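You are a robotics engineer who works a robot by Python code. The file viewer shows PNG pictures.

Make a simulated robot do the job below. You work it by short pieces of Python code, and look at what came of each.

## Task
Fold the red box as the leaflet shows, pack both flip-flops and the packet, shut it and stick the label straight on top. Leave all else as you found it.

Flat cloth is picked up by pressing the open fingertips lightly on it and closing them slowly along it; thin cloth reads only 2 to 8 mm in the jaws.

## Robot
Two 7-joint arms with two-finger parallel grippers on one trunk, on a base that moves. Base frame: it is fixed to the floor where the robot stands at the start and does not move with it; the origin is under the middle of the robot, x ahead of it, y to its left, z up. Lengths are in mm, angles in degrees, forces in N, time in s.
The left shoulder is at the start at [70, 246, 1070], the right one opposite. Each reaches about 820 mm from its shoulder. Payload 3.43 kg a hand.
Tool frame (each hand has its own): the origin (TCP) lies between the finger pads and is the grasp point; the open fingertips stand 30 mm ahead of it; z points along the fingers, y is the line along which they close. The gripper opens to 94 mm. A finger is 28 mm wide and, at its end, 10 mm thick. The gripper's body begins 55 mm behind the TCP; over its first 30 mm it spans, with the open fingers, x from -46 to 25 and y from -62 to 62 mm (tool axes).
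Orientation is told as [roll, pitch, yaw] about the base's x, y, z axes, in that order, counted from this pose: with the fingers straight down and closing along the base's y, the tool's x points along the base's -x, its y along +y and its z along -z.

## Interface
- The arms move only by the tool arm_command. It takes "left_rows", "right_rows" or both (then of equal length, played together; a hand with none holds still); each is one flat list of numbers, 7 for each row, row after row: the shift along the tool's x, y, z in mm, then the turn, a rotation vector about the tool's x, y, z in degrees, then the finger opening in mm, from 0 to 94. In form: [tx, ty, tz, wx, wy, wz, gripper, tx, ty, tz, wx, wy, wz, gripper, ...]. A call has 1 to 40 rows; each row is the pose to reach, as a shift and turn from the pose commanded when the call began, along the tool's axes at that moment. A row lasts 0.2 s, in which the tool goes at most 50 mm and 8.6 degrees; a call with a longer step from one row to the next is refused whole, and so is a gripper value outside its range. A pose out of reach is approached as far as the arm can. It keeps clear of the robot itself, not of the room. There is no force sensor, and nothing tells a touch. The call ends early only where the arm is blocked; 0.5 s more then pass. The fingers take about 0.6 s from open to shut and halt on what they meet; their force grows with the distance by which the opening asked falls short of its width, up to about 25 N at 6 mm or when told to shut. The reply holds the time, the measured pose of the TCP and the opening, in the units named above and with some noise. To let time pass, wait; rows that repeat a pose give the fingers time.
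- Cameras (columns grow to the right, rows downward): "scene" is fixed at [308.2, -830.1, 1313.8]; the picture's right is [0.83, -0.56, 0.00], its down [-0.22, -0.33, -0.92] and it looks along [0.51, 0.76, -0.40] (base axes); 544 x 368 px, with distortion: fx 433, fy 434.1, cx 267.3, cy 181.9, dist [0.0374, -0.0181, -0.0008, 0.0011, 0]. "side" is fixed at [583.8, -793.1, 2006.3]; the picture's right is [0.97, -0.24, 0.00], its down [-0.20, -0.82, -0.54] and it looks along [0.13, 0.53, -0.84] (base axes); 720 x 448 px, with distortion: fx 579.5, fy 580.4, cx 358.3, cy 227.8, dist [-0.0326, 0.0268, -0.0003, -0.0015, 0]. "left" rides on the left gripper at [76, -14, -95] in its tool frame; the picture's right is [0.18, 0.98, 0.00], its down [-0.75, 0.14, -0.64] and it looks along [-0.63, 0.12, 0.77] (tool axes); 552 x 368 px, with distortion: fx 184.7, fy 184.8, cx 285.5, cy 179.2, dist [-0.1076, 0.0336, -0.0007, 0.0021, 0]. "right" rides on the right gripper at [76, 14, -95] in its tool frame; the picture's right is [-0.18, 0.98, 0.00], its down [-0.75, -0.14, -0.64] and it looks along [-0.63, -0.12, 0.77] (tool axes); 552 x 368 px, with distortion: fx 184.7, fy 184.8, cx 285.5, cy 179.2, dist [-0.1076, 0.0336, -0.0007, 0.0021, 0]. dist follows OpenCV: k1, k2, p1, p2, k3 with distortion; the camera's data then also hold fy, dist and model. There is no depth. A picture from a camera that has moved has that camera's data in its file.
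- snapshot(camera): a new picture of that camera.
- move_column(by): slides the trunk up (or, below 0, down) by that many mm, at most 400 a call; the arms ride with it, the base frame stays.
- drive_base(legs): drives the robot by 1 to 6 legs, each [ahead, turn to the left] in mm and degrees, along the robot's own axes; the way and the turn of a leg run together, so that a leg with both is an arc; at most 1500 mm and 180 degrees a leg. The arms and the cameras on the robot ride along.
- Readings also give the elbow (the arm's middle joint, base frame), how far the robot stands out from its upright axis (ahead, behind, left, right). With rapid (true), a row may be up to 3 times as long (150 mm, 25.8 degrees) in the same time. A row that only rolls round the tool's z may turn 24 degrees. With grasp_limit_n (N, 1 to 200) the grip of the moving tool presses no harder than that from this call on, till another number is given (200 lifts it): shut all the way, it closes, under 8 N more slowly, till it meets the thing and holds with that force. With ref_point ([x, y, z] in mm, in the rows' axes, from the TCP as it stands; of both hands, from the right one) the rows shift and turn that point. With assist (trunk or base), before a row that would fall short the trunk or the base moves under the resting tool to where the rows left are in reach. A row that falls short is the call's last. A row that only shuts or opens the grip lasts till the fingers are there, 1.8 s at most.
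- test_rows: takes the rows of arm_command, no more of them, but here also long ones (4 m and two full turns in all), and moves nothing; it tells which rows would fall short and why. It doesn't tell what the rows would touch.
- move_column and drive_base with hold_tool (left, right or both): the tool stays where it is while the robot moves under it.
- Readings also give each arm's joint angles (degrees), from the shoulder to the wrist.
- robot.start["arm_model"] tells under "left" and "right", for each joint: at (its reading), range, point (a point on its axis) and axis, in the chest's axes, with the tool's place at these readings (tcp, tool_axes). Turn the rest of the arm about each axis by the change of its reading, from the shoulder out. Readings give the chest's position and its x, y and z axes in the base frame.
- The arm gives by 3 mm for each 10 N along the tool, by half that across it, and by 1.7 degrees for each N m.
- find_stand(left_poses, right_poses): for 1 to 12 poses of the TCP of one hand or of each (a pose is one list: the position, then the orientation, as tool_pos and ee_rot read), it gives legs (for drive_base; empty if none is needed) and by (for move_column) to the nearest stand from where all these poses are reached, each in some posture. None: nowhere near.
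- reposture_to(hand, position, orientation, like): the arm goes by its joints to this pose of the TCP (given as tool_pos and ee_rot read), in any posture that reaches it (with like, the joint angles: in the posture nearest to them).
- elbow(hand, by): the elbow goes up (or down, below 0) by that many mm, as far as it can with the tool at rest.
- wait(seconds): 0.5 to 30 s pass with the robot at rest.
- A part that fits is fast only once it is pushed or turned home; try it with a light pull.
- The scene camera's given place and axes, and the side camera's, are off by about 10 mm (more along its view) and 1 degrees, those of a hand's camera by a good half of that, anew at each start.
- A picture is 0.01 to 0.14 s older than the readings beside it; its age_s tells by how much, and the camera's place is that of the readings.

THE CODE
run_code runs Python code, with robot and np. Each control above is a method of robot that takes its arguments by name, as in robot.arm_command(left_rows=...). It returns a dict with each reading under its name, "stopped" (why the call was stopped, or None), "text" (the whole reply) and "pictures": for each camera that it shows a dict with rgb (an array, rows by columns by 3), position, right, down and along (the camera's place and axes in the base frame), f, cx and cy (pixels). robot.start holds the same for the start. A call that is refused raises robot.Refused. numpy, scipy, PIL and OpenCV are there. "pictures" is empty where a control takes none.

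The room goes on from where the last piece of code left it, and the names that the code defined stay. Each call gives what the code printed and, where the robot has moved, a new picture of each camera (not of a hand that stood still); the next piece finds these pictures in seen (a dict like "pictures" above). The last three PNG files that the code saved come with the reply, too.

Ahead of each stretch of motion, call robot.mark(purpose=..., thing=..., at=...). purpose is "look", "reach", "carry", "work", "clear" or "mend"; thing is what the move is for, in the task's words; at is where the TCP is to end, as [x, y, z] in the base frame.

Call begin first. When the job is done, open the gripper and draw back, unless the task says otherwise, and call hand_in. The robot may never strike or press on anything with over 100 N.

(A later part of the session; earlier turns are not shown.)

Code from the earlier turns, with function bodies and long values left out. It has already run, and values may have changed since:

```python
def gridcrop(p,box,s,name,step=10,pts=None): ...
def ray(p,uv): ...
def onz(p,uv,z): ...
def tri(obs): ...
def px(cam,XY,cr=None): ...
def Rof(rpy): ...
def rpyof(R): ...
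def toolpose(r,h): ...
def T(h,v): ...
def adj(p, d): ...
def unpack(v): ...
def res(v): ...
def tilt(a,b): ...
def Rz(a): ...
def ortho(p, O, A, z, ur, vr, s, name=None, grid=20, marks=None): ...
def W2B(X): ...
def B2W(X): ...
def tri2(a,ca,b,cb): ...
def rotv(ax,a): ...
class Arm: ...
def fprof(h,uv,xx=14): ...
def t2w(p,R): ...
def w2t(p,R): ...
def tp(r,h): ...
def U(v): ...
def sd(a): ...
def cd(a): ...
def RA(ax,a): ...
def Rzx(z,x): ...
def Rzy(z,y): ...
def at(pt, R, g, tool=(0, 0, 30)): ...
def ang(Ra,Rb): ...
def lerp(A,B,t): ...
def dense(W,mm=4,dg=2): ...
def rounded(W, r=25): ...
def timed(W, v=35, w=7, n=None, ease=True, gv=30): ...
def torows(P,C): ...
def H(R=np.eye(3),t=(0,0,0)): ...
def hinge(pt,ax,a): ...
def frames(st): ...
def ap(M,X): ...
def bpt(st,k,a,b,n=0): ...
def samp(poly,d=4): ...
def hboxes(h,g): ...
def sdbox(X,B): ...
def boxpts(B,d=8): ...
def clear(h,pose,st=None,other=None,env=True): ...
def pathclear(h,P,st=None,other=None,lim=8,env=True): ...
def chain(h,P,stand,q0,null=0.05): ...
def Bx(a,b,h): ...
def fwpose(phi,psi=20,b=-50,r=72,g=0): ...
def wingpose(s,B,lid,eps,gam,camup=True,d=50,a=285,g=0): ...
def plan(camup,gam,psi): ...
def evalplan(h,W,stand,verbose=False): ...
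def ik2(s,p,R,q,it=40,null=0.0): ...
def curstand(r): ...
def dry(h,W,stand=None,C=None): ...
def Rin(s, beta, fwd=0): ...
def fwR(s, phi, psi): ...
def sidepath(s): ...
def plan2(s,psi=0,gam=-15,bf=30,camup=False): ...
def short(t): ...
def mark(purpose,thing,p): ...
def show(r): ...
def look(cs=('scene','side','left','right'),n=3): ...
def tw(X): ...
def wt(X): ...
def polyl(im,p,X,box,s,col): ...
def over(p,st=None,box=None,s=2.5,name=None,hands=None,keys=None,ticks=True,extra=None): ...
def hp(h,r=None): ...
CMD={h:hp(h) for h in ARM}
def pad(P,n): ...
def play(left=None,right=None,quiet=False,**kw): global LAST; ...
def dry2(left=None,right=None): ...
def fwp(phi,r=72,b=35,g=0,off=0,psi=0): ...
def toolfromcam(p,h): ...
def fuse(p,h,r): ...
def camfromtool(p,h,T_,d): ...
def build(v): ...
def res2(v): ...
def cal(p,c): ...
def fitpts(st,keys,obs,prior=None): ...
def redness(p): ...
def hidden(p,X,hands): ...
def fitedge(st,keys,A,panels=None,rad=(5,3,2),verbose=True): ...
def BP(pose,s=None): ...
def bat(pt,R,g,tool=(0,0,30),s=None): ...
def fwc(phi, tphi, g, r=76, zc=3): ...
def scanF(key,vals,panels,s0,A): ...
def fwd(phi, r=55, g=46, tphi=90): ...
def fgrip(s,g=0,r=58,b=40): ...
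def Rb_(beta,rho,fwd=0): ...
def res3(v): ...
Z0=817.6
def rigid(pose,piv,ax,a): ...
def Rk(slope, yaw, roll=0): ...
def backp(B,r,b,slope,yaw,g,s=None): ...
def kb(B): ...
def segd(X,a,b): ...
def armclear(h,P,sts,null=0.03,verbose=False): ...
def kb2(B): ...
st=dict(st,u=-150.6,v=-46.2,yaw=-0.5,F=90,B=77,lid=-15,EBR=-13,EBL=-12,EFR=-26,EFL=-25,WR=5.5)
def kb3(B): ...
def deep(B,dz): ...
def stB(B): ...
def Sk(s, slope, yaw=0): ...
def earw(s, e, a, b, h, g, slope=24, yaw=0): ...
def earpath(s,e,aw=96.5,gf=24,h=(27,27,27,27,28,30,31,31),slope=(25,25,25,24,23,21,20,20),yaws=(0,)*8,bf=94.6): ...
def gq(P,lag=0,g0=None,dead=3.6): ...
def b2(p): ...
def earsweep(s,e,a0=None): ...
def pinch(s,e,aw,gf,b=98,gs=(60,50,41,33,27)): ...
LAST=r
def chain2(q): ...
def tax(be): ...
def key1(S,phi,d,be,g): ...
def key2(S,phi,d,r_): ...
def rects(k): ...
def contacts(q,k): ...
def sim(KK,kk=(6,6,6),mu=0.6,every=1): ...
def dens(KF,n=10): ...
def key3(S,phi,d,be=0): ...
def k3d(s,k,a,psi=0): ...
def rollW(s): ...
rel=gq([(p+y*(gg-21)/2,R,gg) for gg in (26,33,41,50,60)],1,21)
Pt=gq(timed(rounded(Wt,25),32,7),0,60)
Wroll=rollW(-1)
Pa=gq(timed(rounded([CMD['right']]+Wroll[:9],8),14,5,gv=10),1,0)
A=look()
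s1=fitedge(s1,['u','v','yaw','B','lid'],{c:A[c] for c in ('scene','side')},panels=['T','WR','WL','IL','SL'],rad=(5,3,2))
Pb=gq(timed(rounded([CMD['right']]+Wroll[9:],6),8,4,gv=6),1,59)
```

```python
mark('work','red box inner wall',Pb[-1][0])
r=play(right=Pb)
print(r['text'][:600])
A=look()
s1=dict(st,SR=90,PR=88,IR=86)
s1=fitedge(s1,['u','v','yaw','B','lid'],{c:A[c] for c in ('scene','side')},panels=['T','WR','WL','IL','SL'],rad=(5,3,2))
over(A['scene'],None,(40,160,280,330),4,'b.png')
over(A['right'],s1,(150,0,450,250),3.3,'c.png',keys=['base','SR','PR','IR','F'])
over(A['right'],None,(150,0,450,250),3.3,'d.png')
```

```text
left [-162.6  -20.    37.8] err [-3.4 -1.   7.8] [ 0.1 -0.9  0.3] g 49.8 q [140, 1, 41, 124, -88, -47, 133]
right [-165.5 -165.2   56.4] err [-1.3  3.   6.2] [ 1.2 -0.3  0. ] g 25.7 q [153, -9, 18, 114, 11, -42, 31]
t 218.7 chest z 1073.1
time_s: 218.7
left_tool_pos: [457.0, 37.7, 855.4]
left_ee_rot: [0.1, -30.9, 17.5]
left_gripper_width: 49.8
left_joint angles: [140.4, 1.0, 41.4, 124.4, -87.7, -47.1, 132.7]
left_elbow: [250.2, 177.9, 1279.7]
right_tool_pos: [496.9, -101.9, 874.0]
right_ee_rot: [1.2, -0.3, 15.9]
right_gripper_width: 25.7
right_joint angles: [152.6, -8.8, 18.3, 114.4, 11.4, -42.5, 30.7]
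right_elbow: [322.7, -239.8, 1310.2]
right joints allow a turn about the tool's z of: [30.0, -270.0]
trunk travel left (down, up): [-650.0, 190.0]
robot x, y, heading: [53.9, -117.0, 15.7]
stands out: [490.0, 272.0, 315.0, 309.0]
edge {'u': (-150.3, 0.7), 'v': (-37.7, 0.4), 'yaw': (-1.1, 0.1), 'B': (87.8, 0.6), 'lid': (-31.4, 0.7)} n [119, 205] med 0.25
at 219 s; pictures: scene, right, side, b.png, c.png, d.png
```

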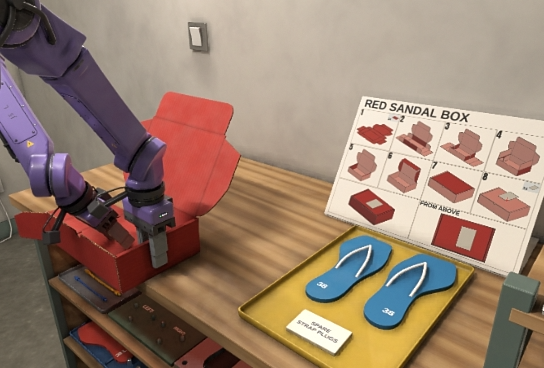

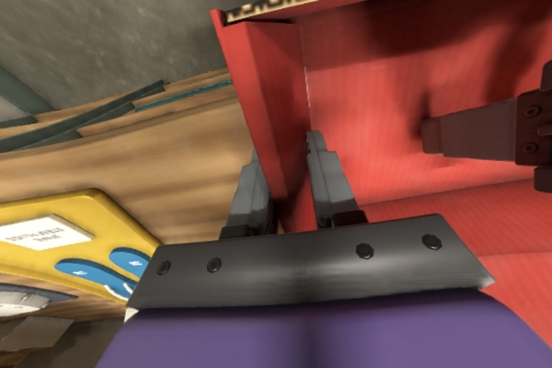

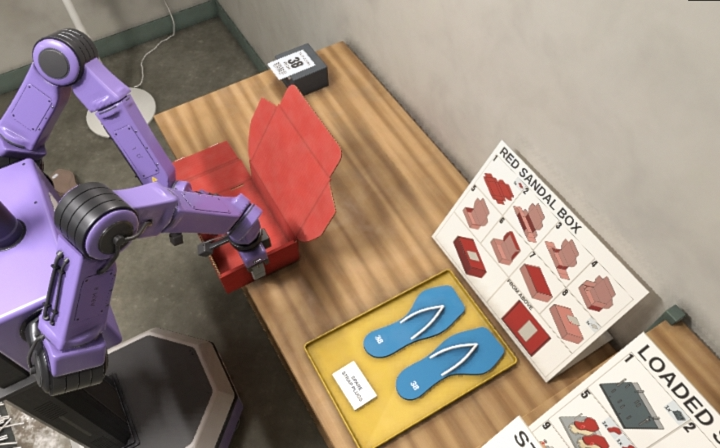

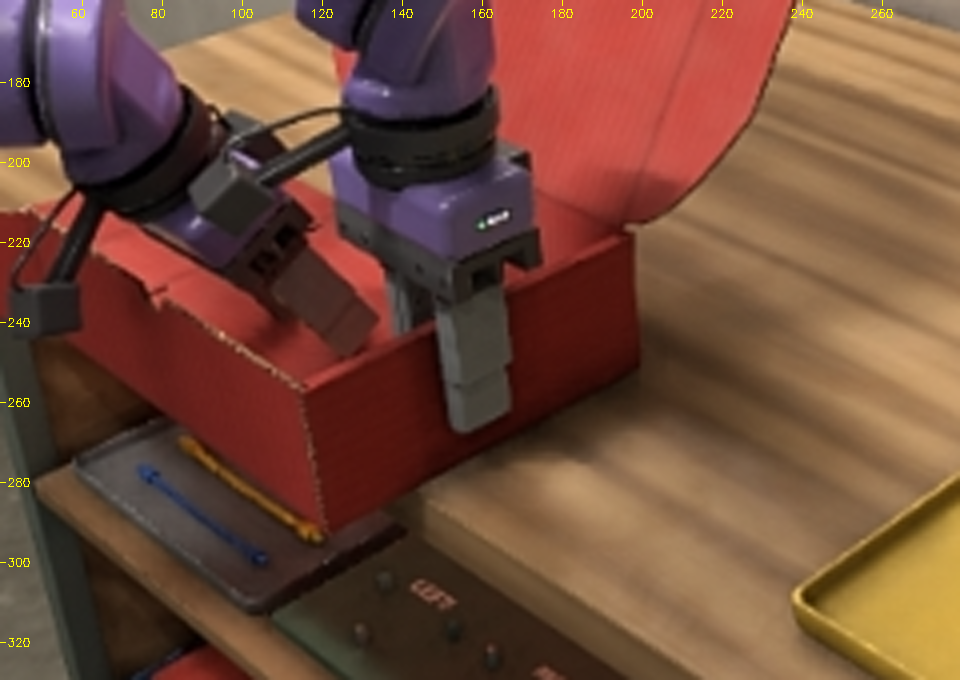

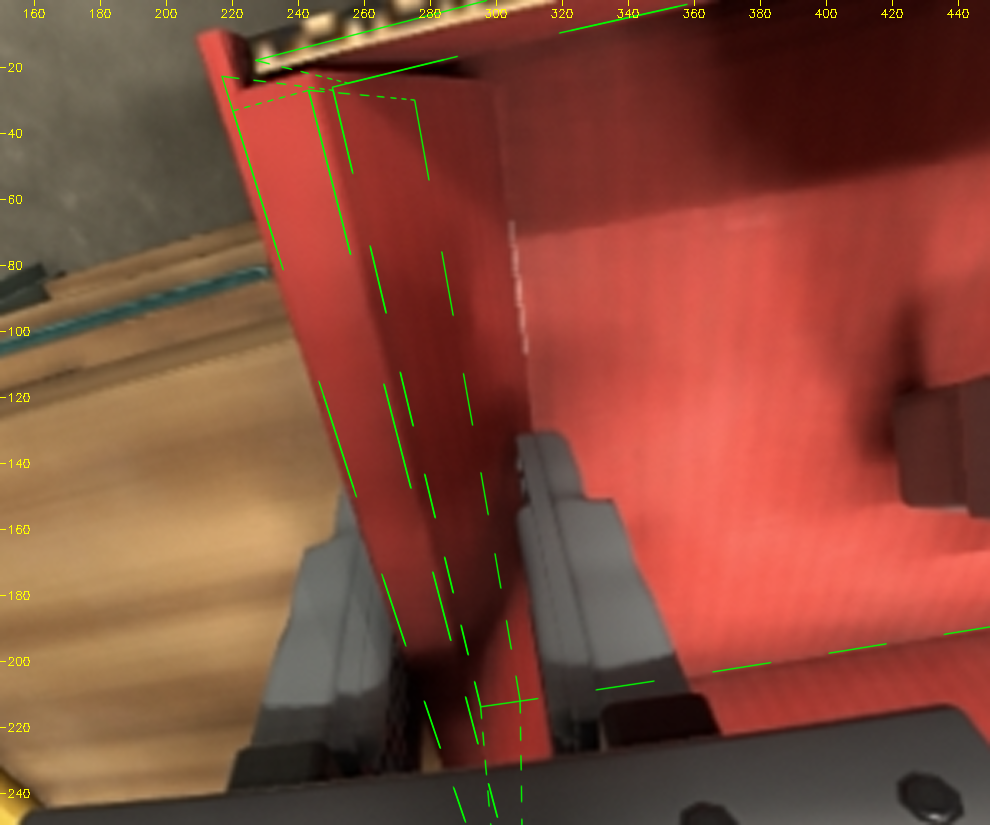

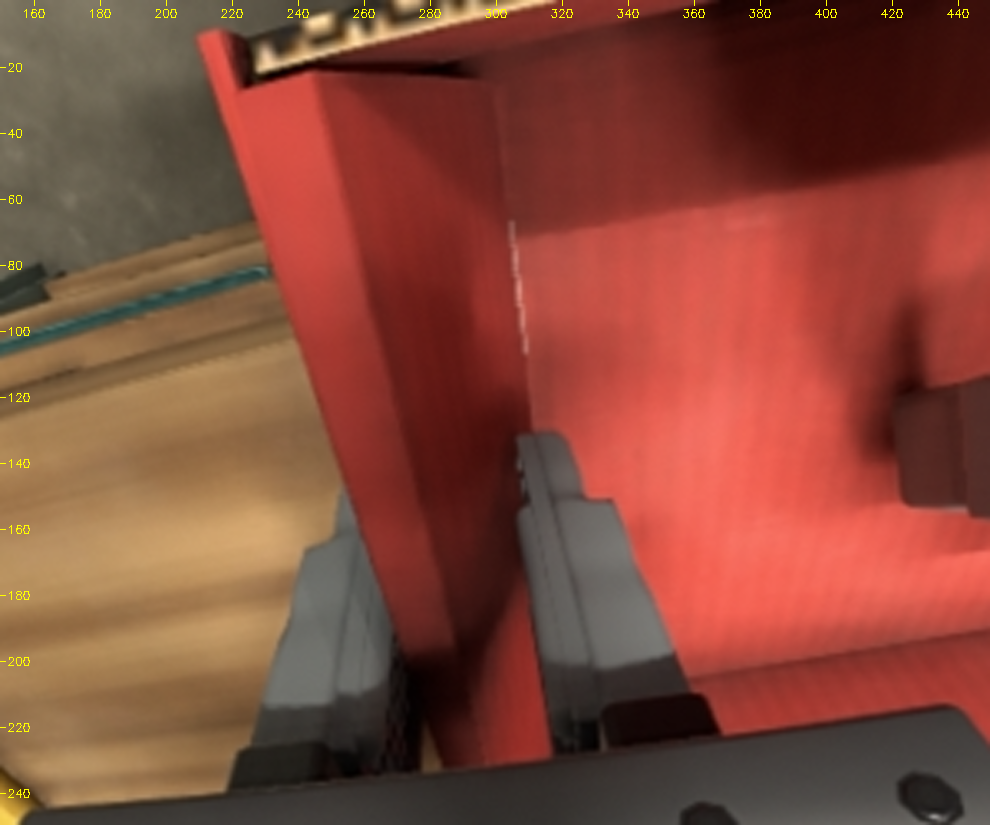

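```python
st.update(u=-150,v=-37.8,yaw=-1.15)
Pc=[k3d(-1,[-8,25,0,20],-12),k3d(-1,[-7.5,28,0,20],-12),k3d(-1,[-6,28.5,0,15],-12),k3d(-1,[-4.5,28.5,0,10],-12),k3d(-1,[-3.5,28.5,0,10],-12),k3d(-1,[-3.5,28.5,0,10],-12)]
r=play(right=Pc)
print([l for l in r['text'].split('\n') if 'click' in l.lower() or 'hear' in l.lower() or 'sound' in l.lower()])
A=look()
s1=dict(st,SR=90,PR=90,IR=90)
over(A['scene'],None,(40,160,280,330),4,'b.png')
over(A['right'],s1,(150,0,450,250),3.3,'c.png',keys=['base','SR','PR','IR','F'])
over(A['right'],None,(150,0,450,250),3.3,'d.png')
```

```text
left [-162.4  -20.    37.8] err [-3.2 -0.9  7.8] [ 0.  -0.6  0.3] g 49.8 q [141, 1, 42, 124, -87, -47, 132]
right [-163.8 -169.6   58.7] err [0.9 1.4 0.2] [ 1.  -0.2 -0. ] g 18.6 q [153, -8, 18, 115, 11, -43, 31]
t 220.1 chest z 1071.7
[]
at 220 s; pictures: scene, right, side, b.png, c.png, d.png
```

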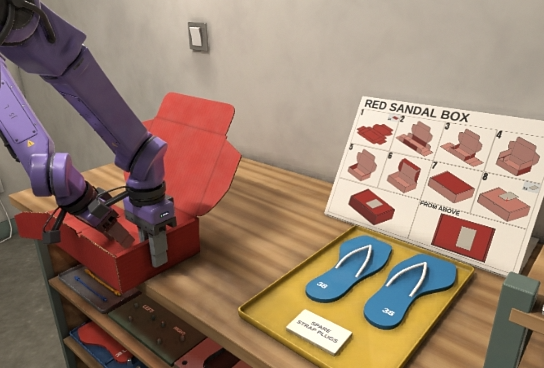

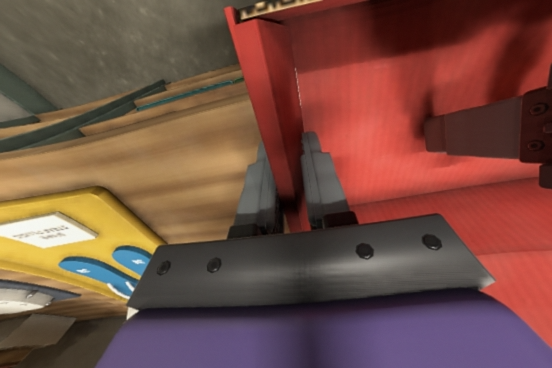

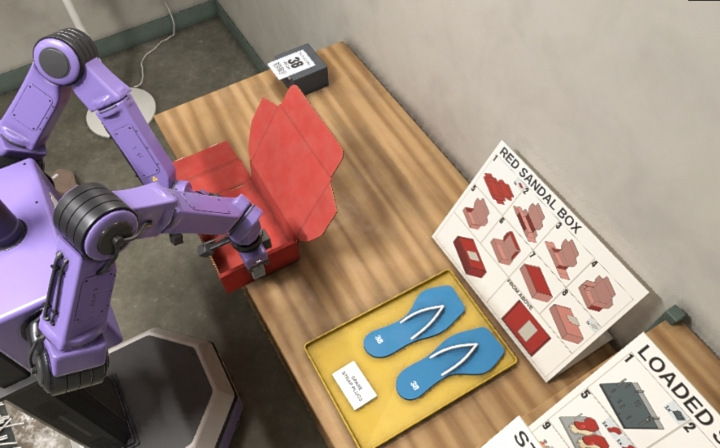

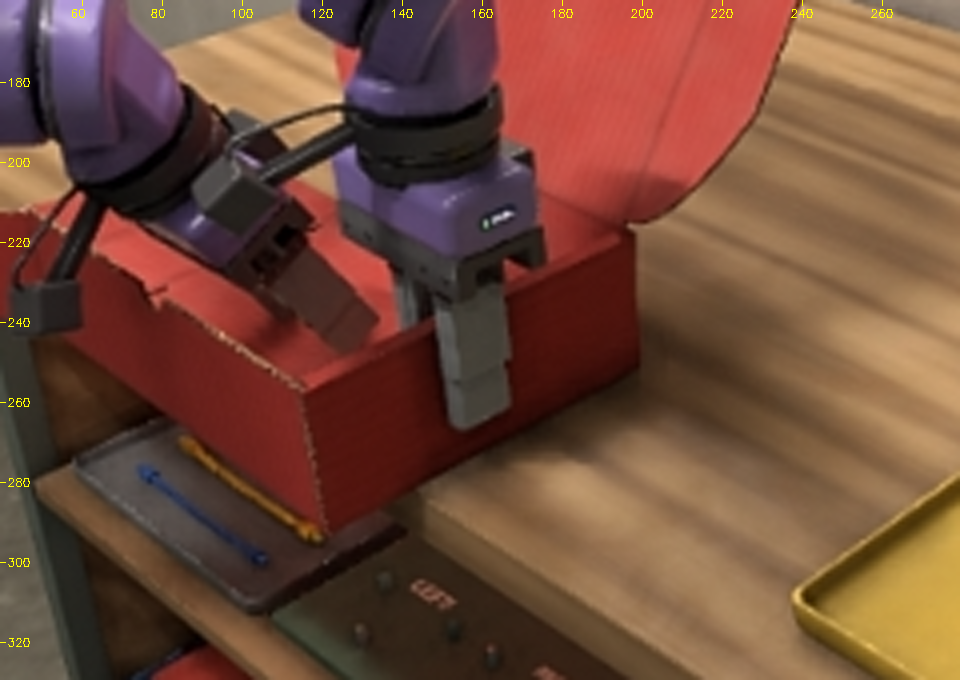

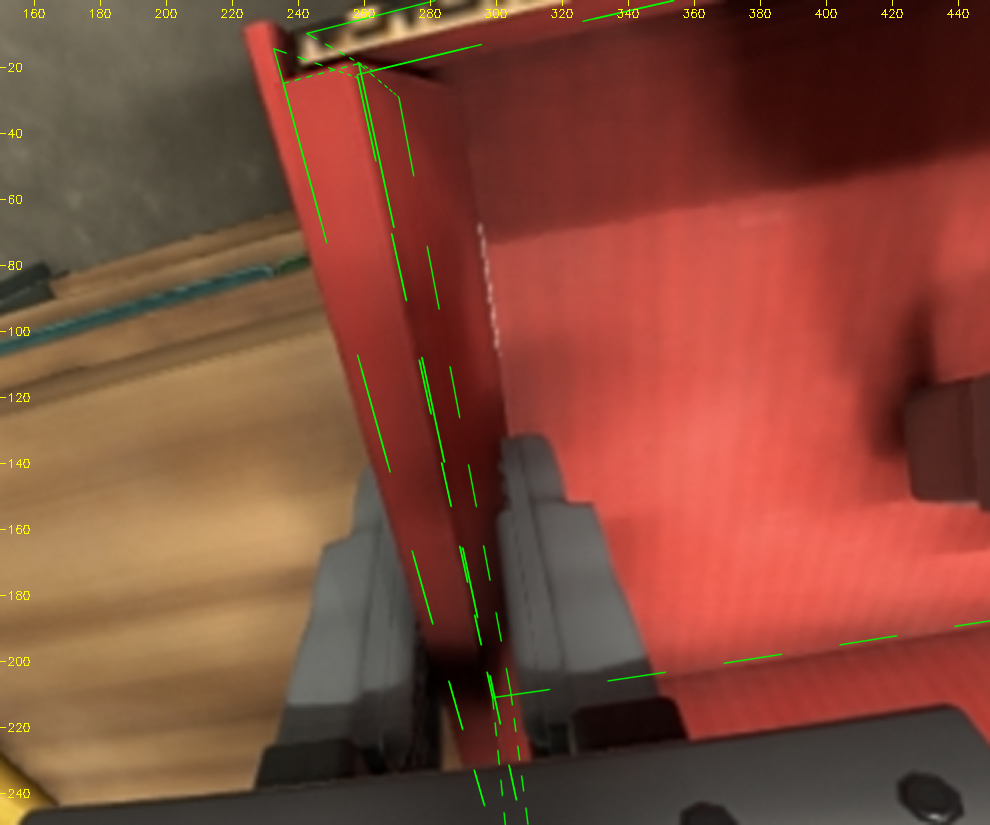

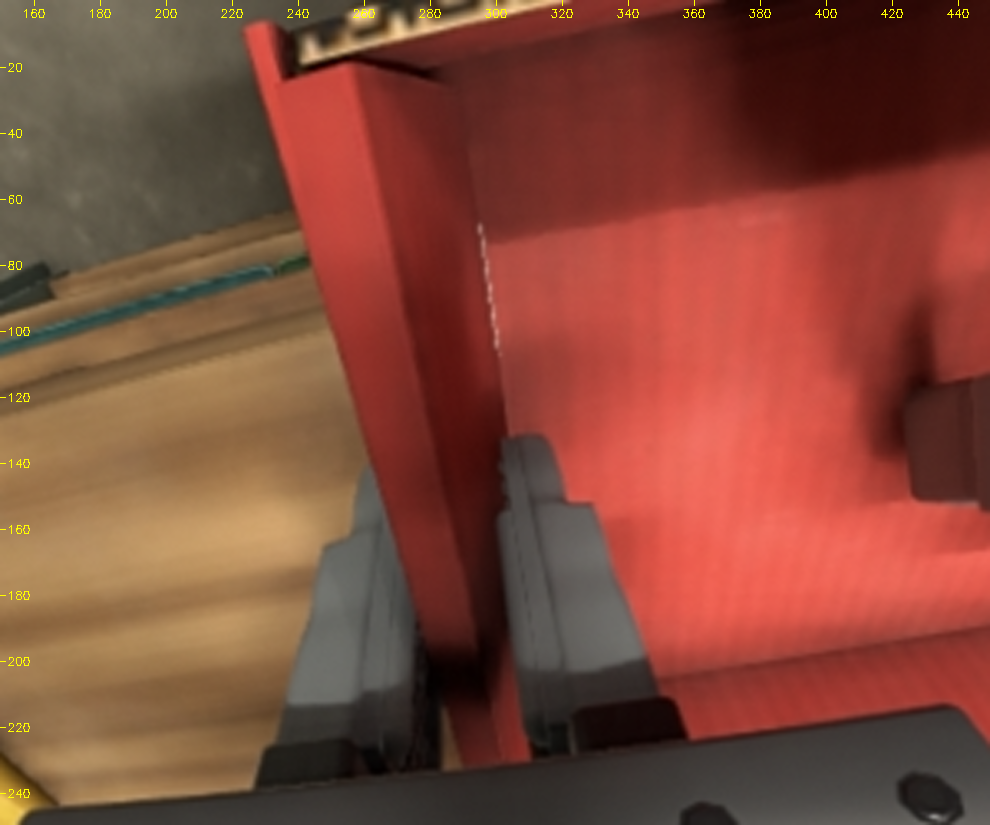

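```python
p=A['right']
for uv in ((295,68),(300.3,106),(290.5,26)):
    print(uv,[np.round(b2(wt(onz(p,np.array([uv],float),Z0+h))[0]),1) for h in (2.3,6)])
for uv in ((224.5,8),(230,6),(235.5,24),(255.5,18.5),(275,190),(292,190)):
    print(uv,[np.round(b2(wt(onz(p,np.array([uv],float),Z0+h))[0]),1) for h in (78,80)])
print(b2(tp(LAST,'right')[0]))
gridcrop(p,(265,50,325,130),10,'a.png')
```

```text
(295, 68) [array([ -61. , -118.4,    2.3]), array([ -61.6, -118.6,    6. ])]
(300.3, 106) [array([ -33.8, -118.5,    2.3]), array([ -35.1, -118.6,    6. ])]
(290.5, 26) [array([ -85.2, -117.5,    2.3]), array([ -85.1, -117.7,    6. ])]
(224.5, 8) [array([ -92.2, -138.5,   78. ]), array([ -91.9, -138.1,   80. ])]
(230, 6) [array([ -92.2, -136.9,   78. ]), array([ -92. , -136.5,   80. ])]
(235.5, 24) [array([ -88.1, -136.7,   78. ]), array([ -88. , -136.3,   80. ])]
(255.5, 18.5) [array([ -88.2, -130.7,   78. ]), array([ -88. , -130.5,   80. ])]
(275, 190) [array([ -21. , -139.8,   78. ]), array([ -22.9, -139.3,   80. ])]
(292, 190) [array([ -19.2, -131.4,   78. ]), array([ -21.1, -131.2,   80. ])]
[ -11.10318199 -132.04430366   58.7       ]
at 220 s; pictures: a.png
```

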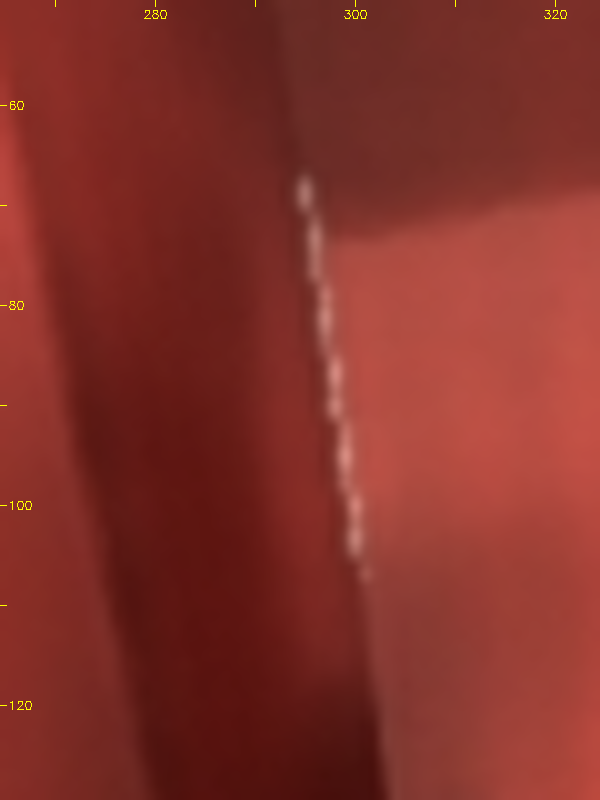

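```python
Pc=[k3d(-1,[-7,28.5,0,28],-12),k3d(-1,[-11.5,27,0,33],-12),k3d(-1,[-12.5,19,0,33],-12),k3d(-1,[-12.5,11,0,33],-12),k3d(-1,[-12,8.5,0,33],-12),k3d(-1,[-10,8.5,0,33],-12),k3d(-1,[-7.5,9.5,0,22],-12),k3d(-1,[-5,10.5,0,14],-12),k3d(-1,[-3.5,11,0,0],-12),k3d(-1,[-3.2,11,0,0],-12)]
r=play(right=Pc)
print([l for l in r['text'].split('\n') if 'click' in l.lower() or 'hear' in l.lower() or 'sound' in l.lower()])
A=look()
s1=dict(st,SR=90,PR=90,IR=90)
over(A['scene'],None,(40,160,280,330),4,'b.png')
over(A['right'],s1,(150,0,450,250),3.3,'c.png',keys=['base','SR','PR','IR','F'])
over(A['right'],None,(150,0,450,250),3.3,'d.png')
```

```text
left [-162.5  -19.9   37.8] err [-3.3 -0.8  7.8] [ 0.1 -0.6  0.4] g 49.8 q [141, 1, 42, 125, -87, -47, 132]
right [-165.8 -172.6   38.4] err [-1.1 -1.3 -2.6] [0.  0.  0.1] g 13.1 q [150, -10, 17, 115, 10, -40, 30]
t 222.5 chest z 1071.6
[]
at 223 s; pictures: scene, right, side, b.png, c.png, d.png
```

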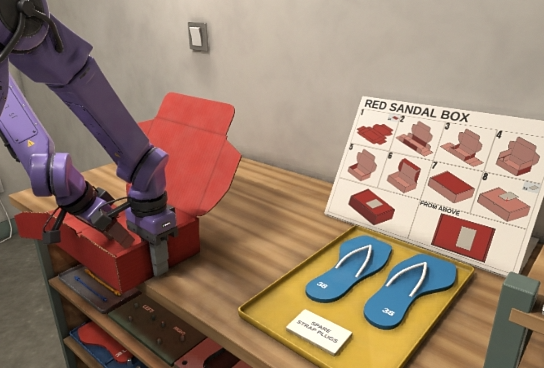

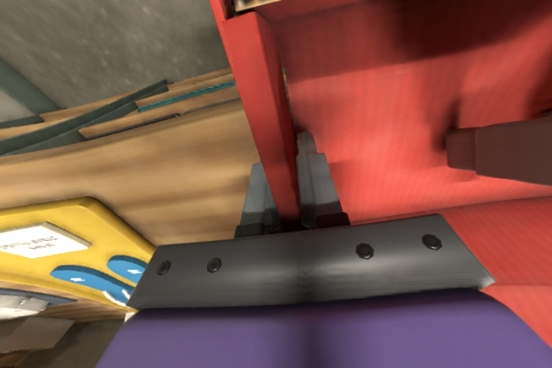

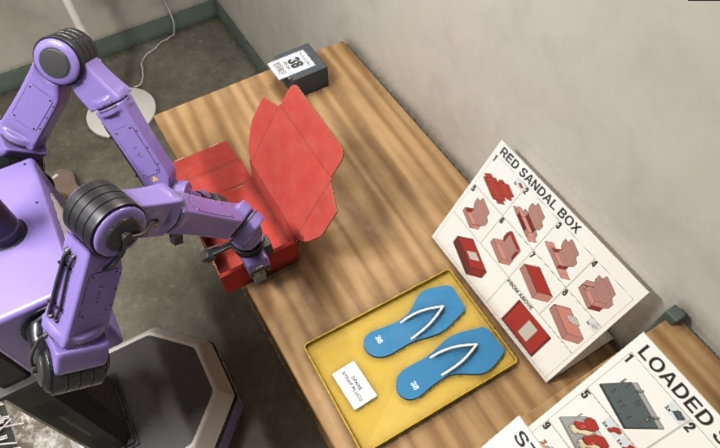

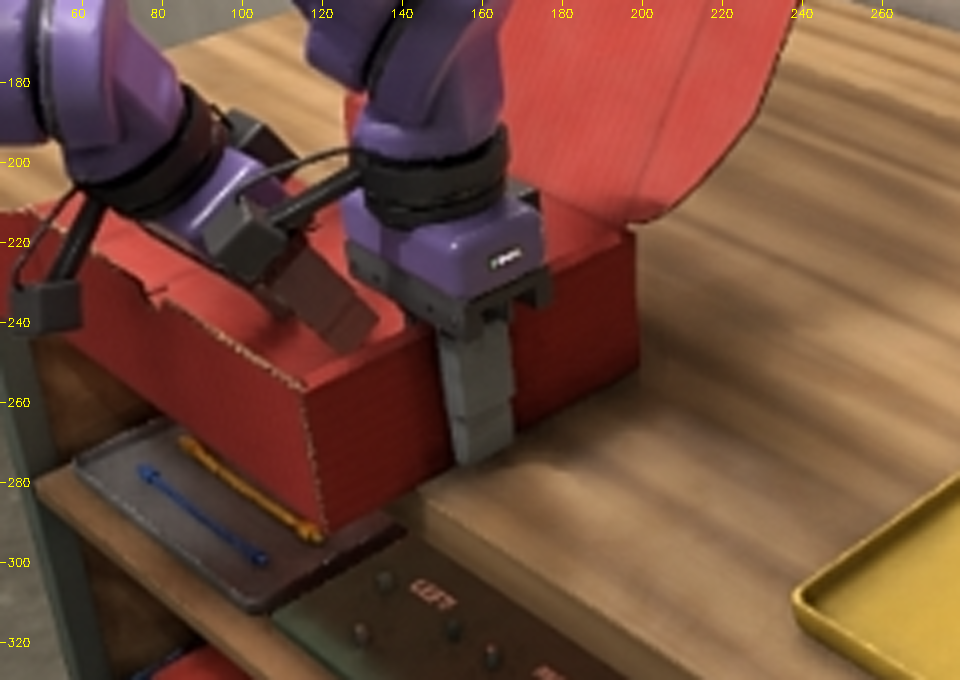

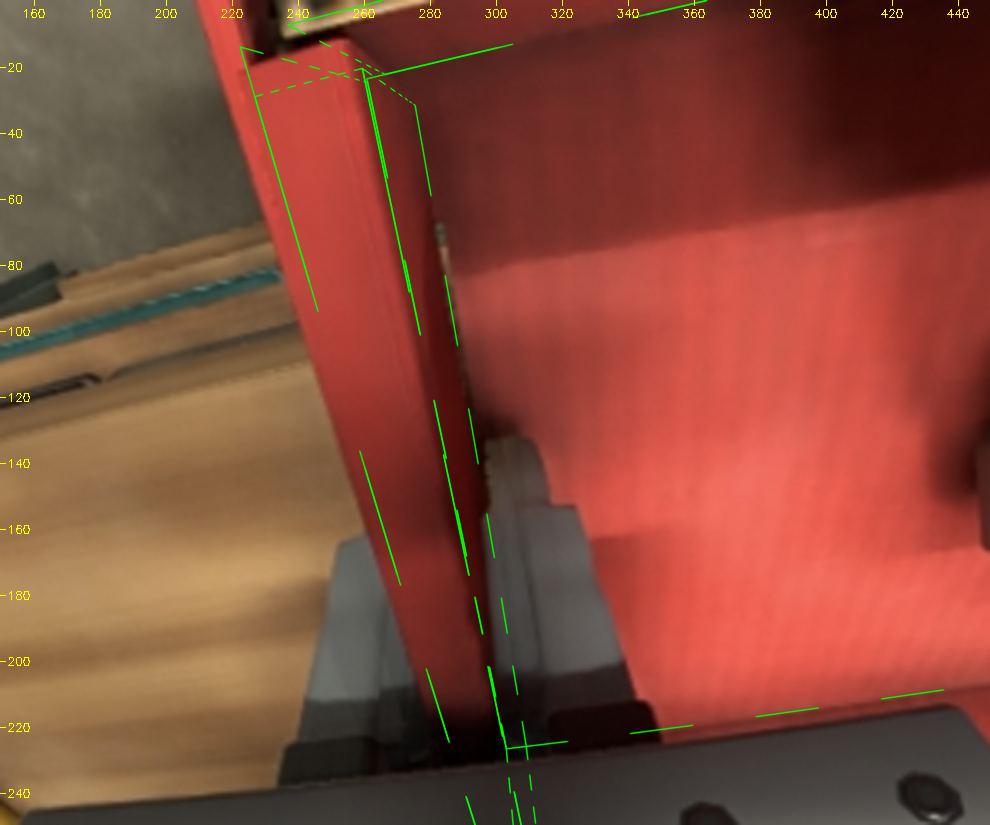

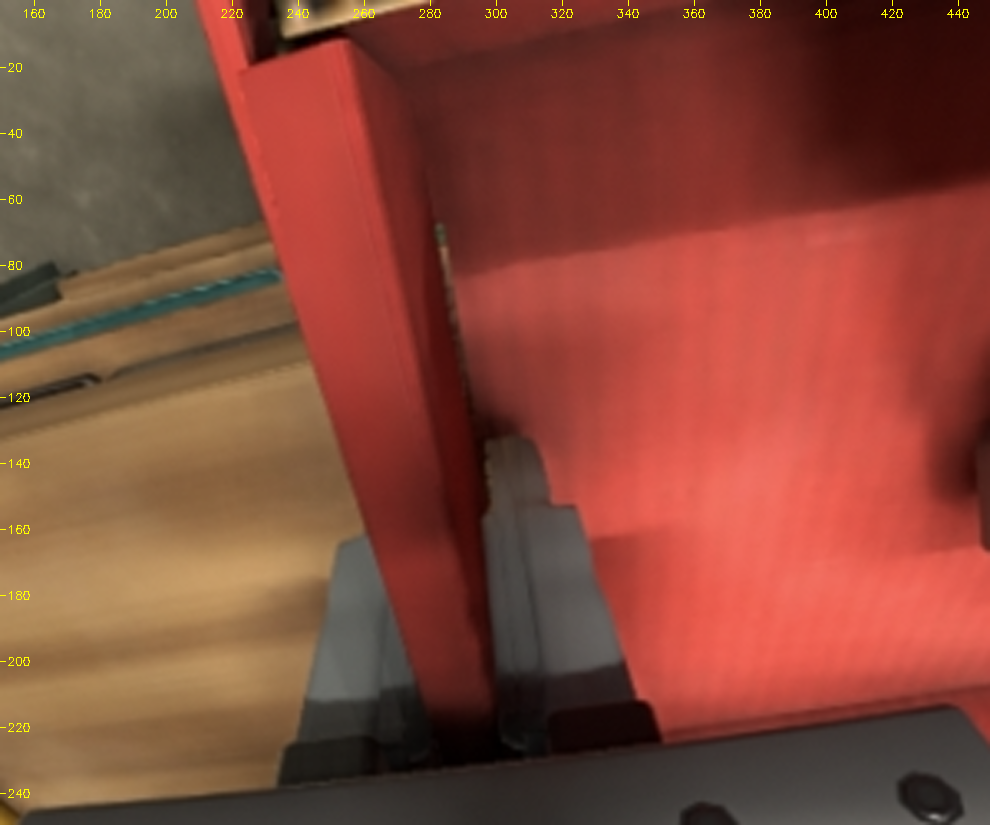

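```python
print(r['text'][-400:])
Pc=[k3d(-1,[-3.2,7,0,0],-12),k3d(-1,[-3.2,3.5,0,0],-12),k3d(-1,[-3.2,3.5,0,0],-12)]
r=play(right=Pc); print(r['text'][-300:])
A=look(('right',)); over(A['right'],None,(150,0,450,250),3.3,'c.png')
Pc=[k3d(-1,[-3.2,8,0,0],-12),k3d(-1,[-3.2,9,0,24],-12),k3d(-1,[-3.2,9,0,24],-12)]
r=play(right=Pc); print(r['text'][-300:])
A=look()
over(A['scene'],None,(40,160,280,330),4,'b.png')
over(A['right'],None,(150,0,450,250),3.3,'d.png')
```

```text
0.5, -10.1, 17.4, 114.7, 10.3, -39.8, 30.0]
right_elbow: [327.1, -235.0, 1307.0]
right joints allow a turn about the tool's z of: [30.0, -270.0]
trunk travel left (down, up): [-650.0, 190.0]
robot x, y, heading: [53.9, -117.0, 15.7]
stands out: [490.0, 272.0, 314.0, 309.0]
chest position: [50.8, -116.6, 1071.6]
chest axes: [[0.9622, 0.2723, 0.0016], [-0.2723, 0.9622, 0.0], [-0.0015, -0.0004, 1.0]]
left [-162.6  -19.9   37.8] err [-3.4 -0.9  7.8] [ 0.1 -0.8  0.3] g 49.8 q [140, 1, 41, 124, -88, -47, 133]
right [-165.8 -172.6   38.4] err [-1.1 -1.3  4.9] [-0.1 -0.2  0. ] g 13.1 q [150, -10, 17, 114, 10, -40, 30]
t 223.2 chest z 1073.2
urn about the tool's z of: [20.0, -270.0]
trunk travel left (down, up): [-650.0, 190.0]
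robot x, y, heading: [53.9, -117.0, 15.7]
stands out: [490.0, 272.0, 314.0, 309.0]
chest position: [50.4, -118.5, 1073.2]
chest axes: [[0.9623, 0.2721, 0.003], [-0.2721, 0.9623, -0.0001], [-0.0029, -0.0007, 1.0]]
left [-162.5  -19.9   37.8] err [-3.3 -0.8  7.8] [ 0.  -0.6  0.3] g 49.8 q [141, 1, 42, 125, -87, -47, 132]
right [-165.8 -170.9   37.9] err [-1.2  0.4 -1.1] [-0.1 -0.2  0. ] g 24.1 q [150, -10, 17, 115, 10, -40, 30]
t 223.9 chest z 1072.1
a turn about the tool's z of: [30.0, -270.0]
trunk travel left (down, up): [-650.0, 190.0]
robot x, y, heading: [53.9, -117.0, 15.7]
stands out: [489.0, 272.0, 315.0, 309.0]
chest position: [50.3, -116.9, 1072.1]
chest axes: [[0.9621, 0.2726, 0.0017], [-0.2726, 0.9621, -0.0005], [-0.0018, 0.0, 1.0]]
at 224 s; pictures: scene, right, side, c.png, b.png, d.png
```

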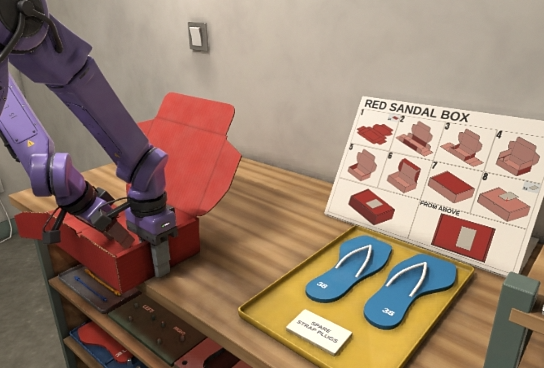

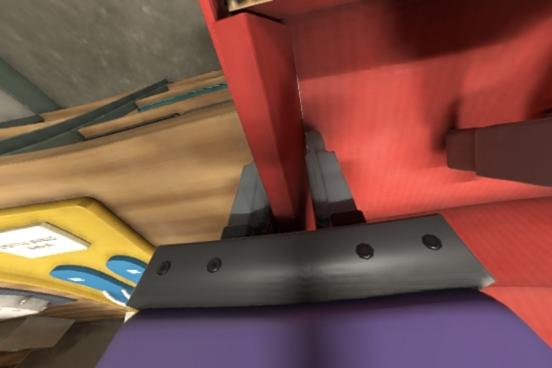

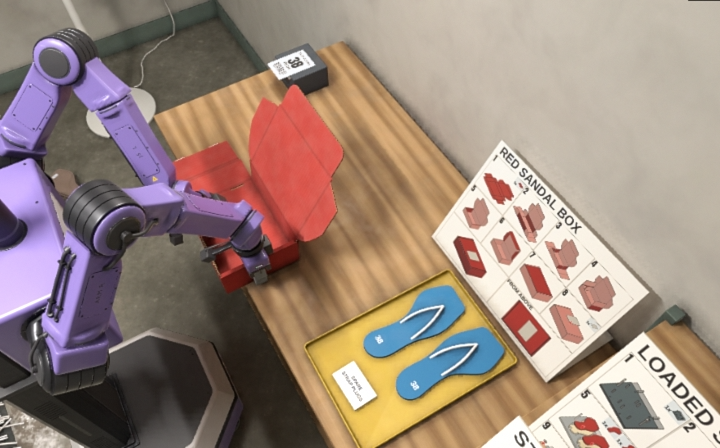

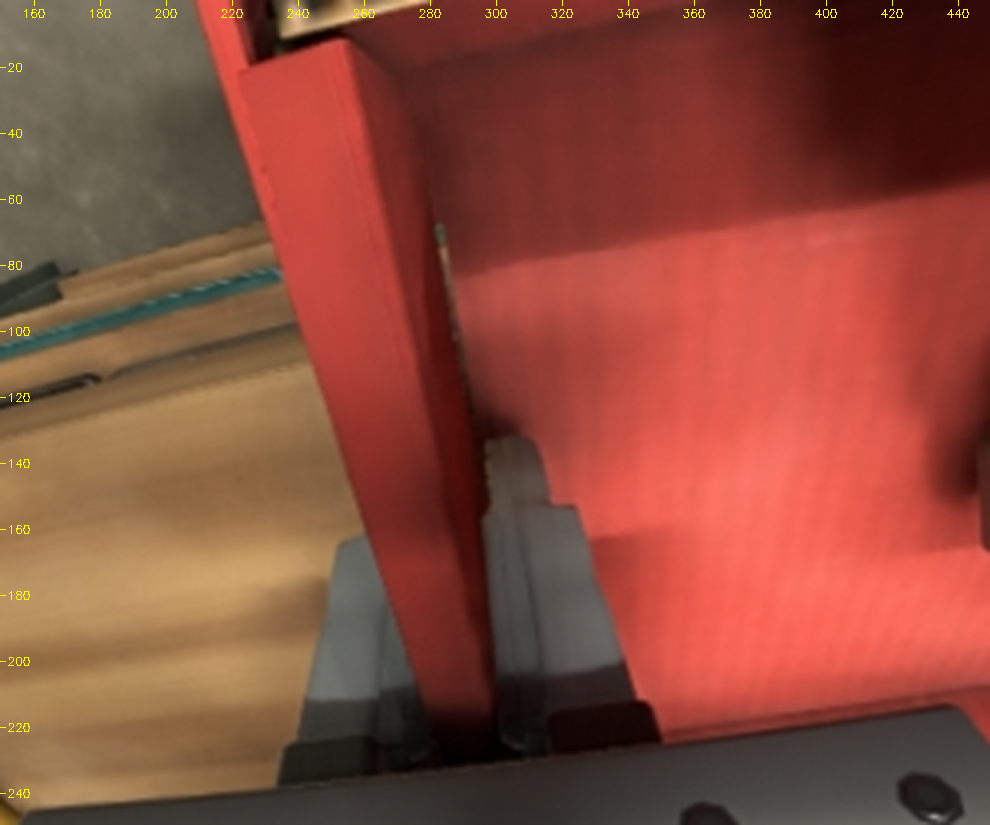

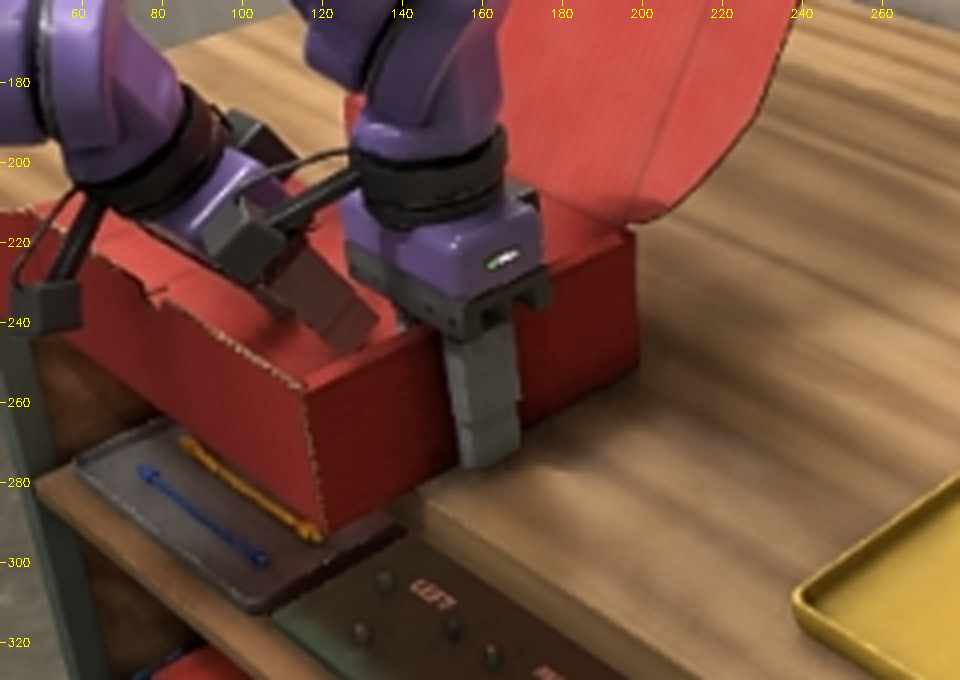

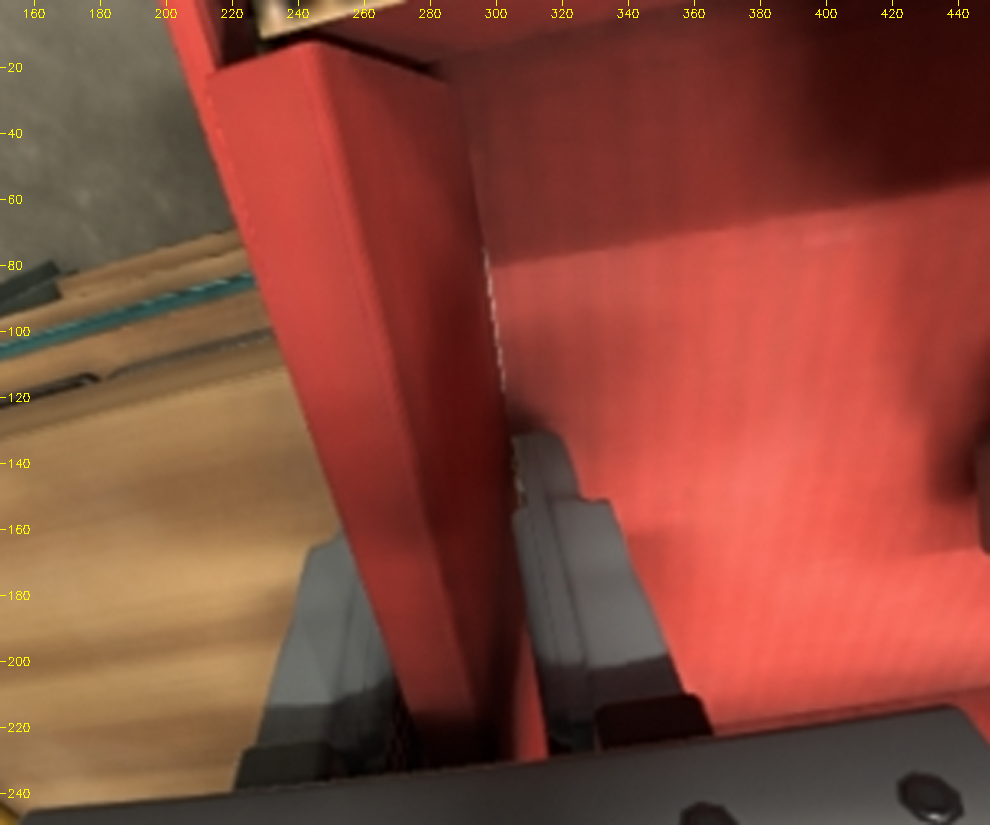

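```python
Pc=[k3d(-1,[-3.4,12,0,19],-12),k3d(-1,[-3.4,14,0,9.5],-12),k3d(-1,[-3.4,14,0,9.5],-12)]
r=play(right=Pc)
A=look(('right',)); over(A['right'],None,(190,0,350,170),5,'c.png')
Pc=[k3d(-1,[-3.4,h_,0,9.5],-12) for h_ in (10,6,2,-1,-1)]
r=play(right=Pc)
A=look()
over(A['right'],None,(190,0,350,170),5,'d.png')
```

```text
left [-161.5  -20.2   38.2] err [-2.4 -1.2  8.2] [ 0.  -0.7  0.4] g 49.8 q [141, 1, 42, 125, -87, -47, 132]
right [-165.5 -173.1   38.4] err [-0.8 -2.  -5.6] [-0.2 -0.3  0.2] g 13.1 q [151, -10, 17, 115, 10, -40, 30]
t 225.0 chest z 1071.8
left [-161.8  -20.3   37.7] err [-2.6 -1.2  7.7] [ 0.  -1.   0.4] g 49.8 q [140, 1, 41, 124, -88, -47, 133]
right [-164.1 -173.4   36.4] err [ 0.6 -2.2  7.4] [-0.1 -0.5  0. ] g 13.6 q [150, -10, 17, 114, 10, -39, 30]
t 226.3 chest z 1072.4
at 226 s; pictures: scene, right, side, c.png, d.png
```

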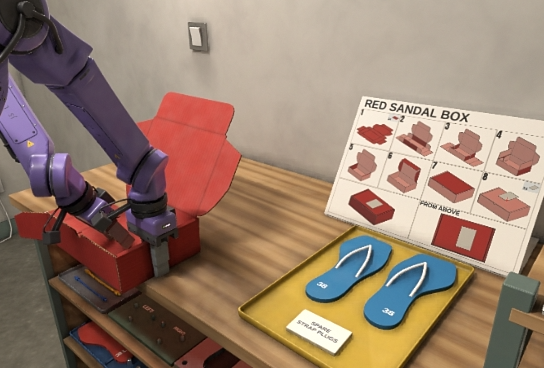

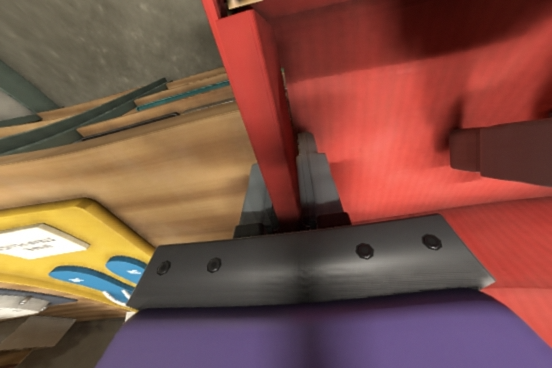

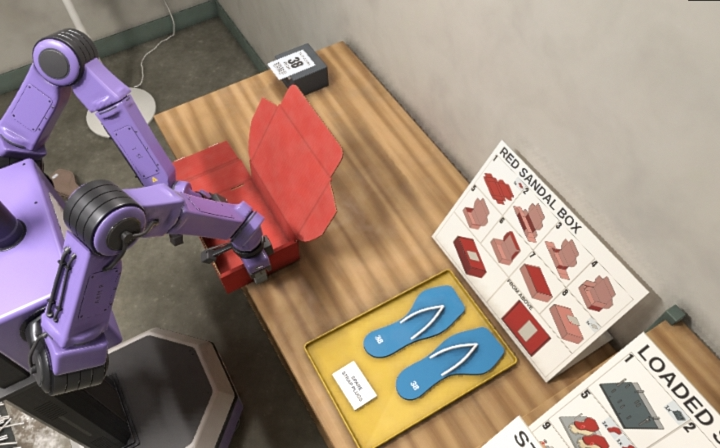

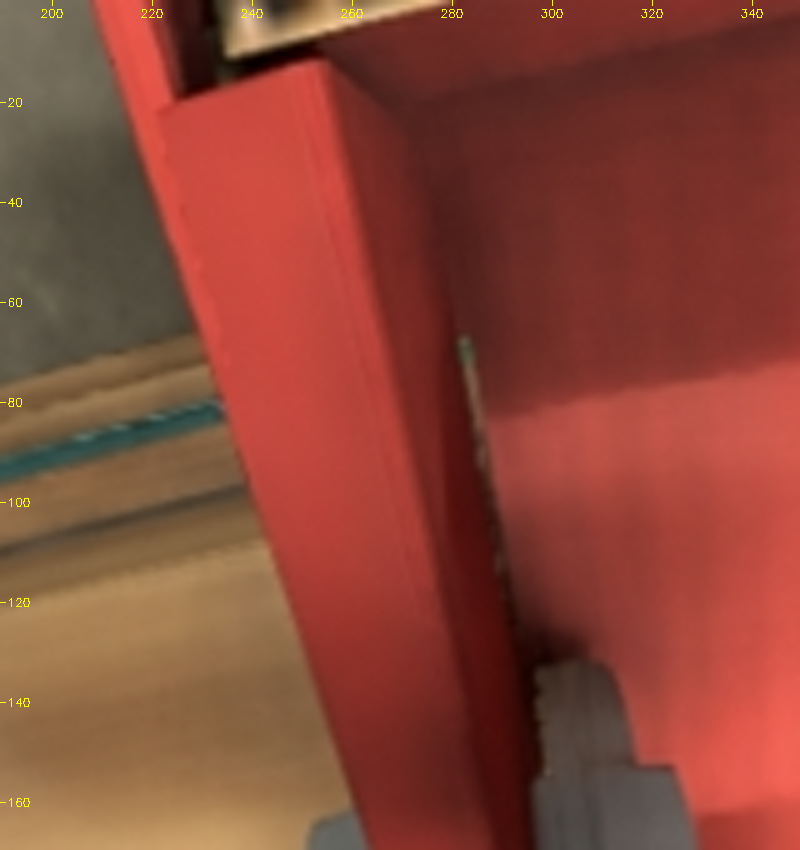

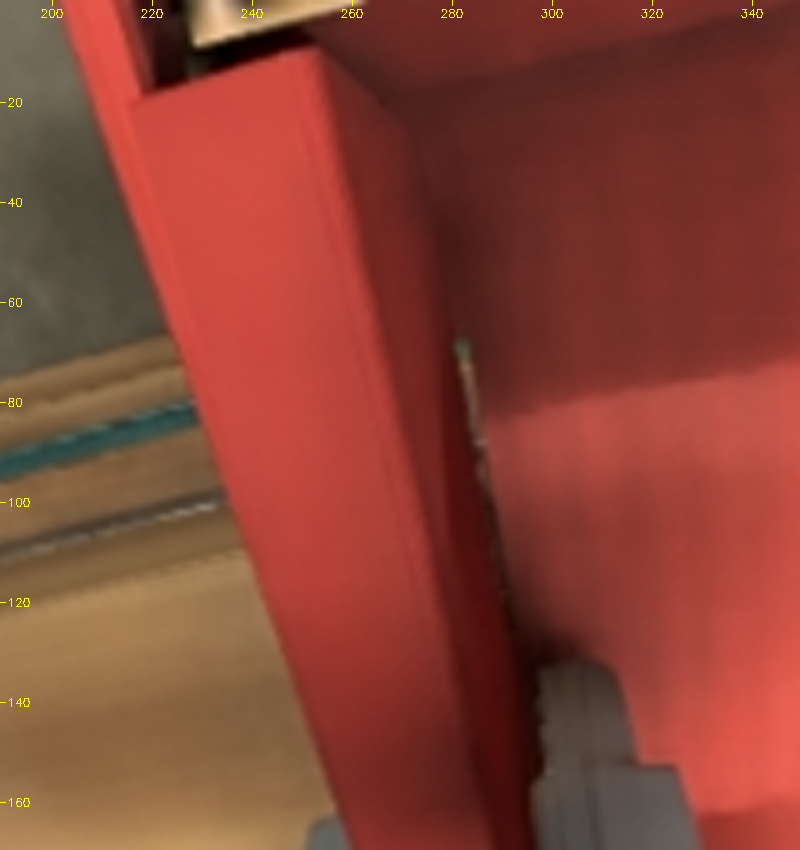

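```python
Pc=[k3d(-1,[-3.4,h_,0,9.5],-12) for h_ in (-4,-4)]
r=play(right=Pc)
A=look(('right',)); over(A['right'],None,(190,0,350,170),5,'c.png')
Pc=[k3d(-1,[-3.4,1,0,9.5],-12),k3d(-1,[-3.4,5,0,9.5],-12),k3d(-1,[-3.4,6,0,9.5],-12),k3d(-1,[-3.4,8,0,24],-12),k3d(-1,[-3.4,8,0,24],-12)]
r=play(right=Pc)
A=look()
over(A['right'],None,(190,0,350,170),5,'d.png')
```

```text
left [-161.9  -20.3   37.7] err [-2.7 -1.2  7.7] [ 0.  -1.   0.4] g 49.8 q [140, 1, 41, 124, -88, -47, 133]
right [-164.1 -173.5   36.2] err [ 0.6 -2.3 10.2] [-0.1 -0.5  0. ] g 13.5 q [150, -10, 17, 114, 10, -39, 30]
t 226.8 chest z 1072.5
left [-161.7  -20.3   37.7] err [-2.5 -1.3  7.7] [ 0.  -0.6  0.5] g 49.8 q [141, 1, 42, 124, -87, -47, 132]
right [-164.4 -172.7   37.2] err [ 0.3 -1.6 -0.8] [-0.2 -0.4  0. ] g 23.3 q [150, -10, 17, 115, 10, -39, 30]
t 228.1 chest z 1072.3
at 228 s; pictures: scene, right, side, c.png, d.png
```

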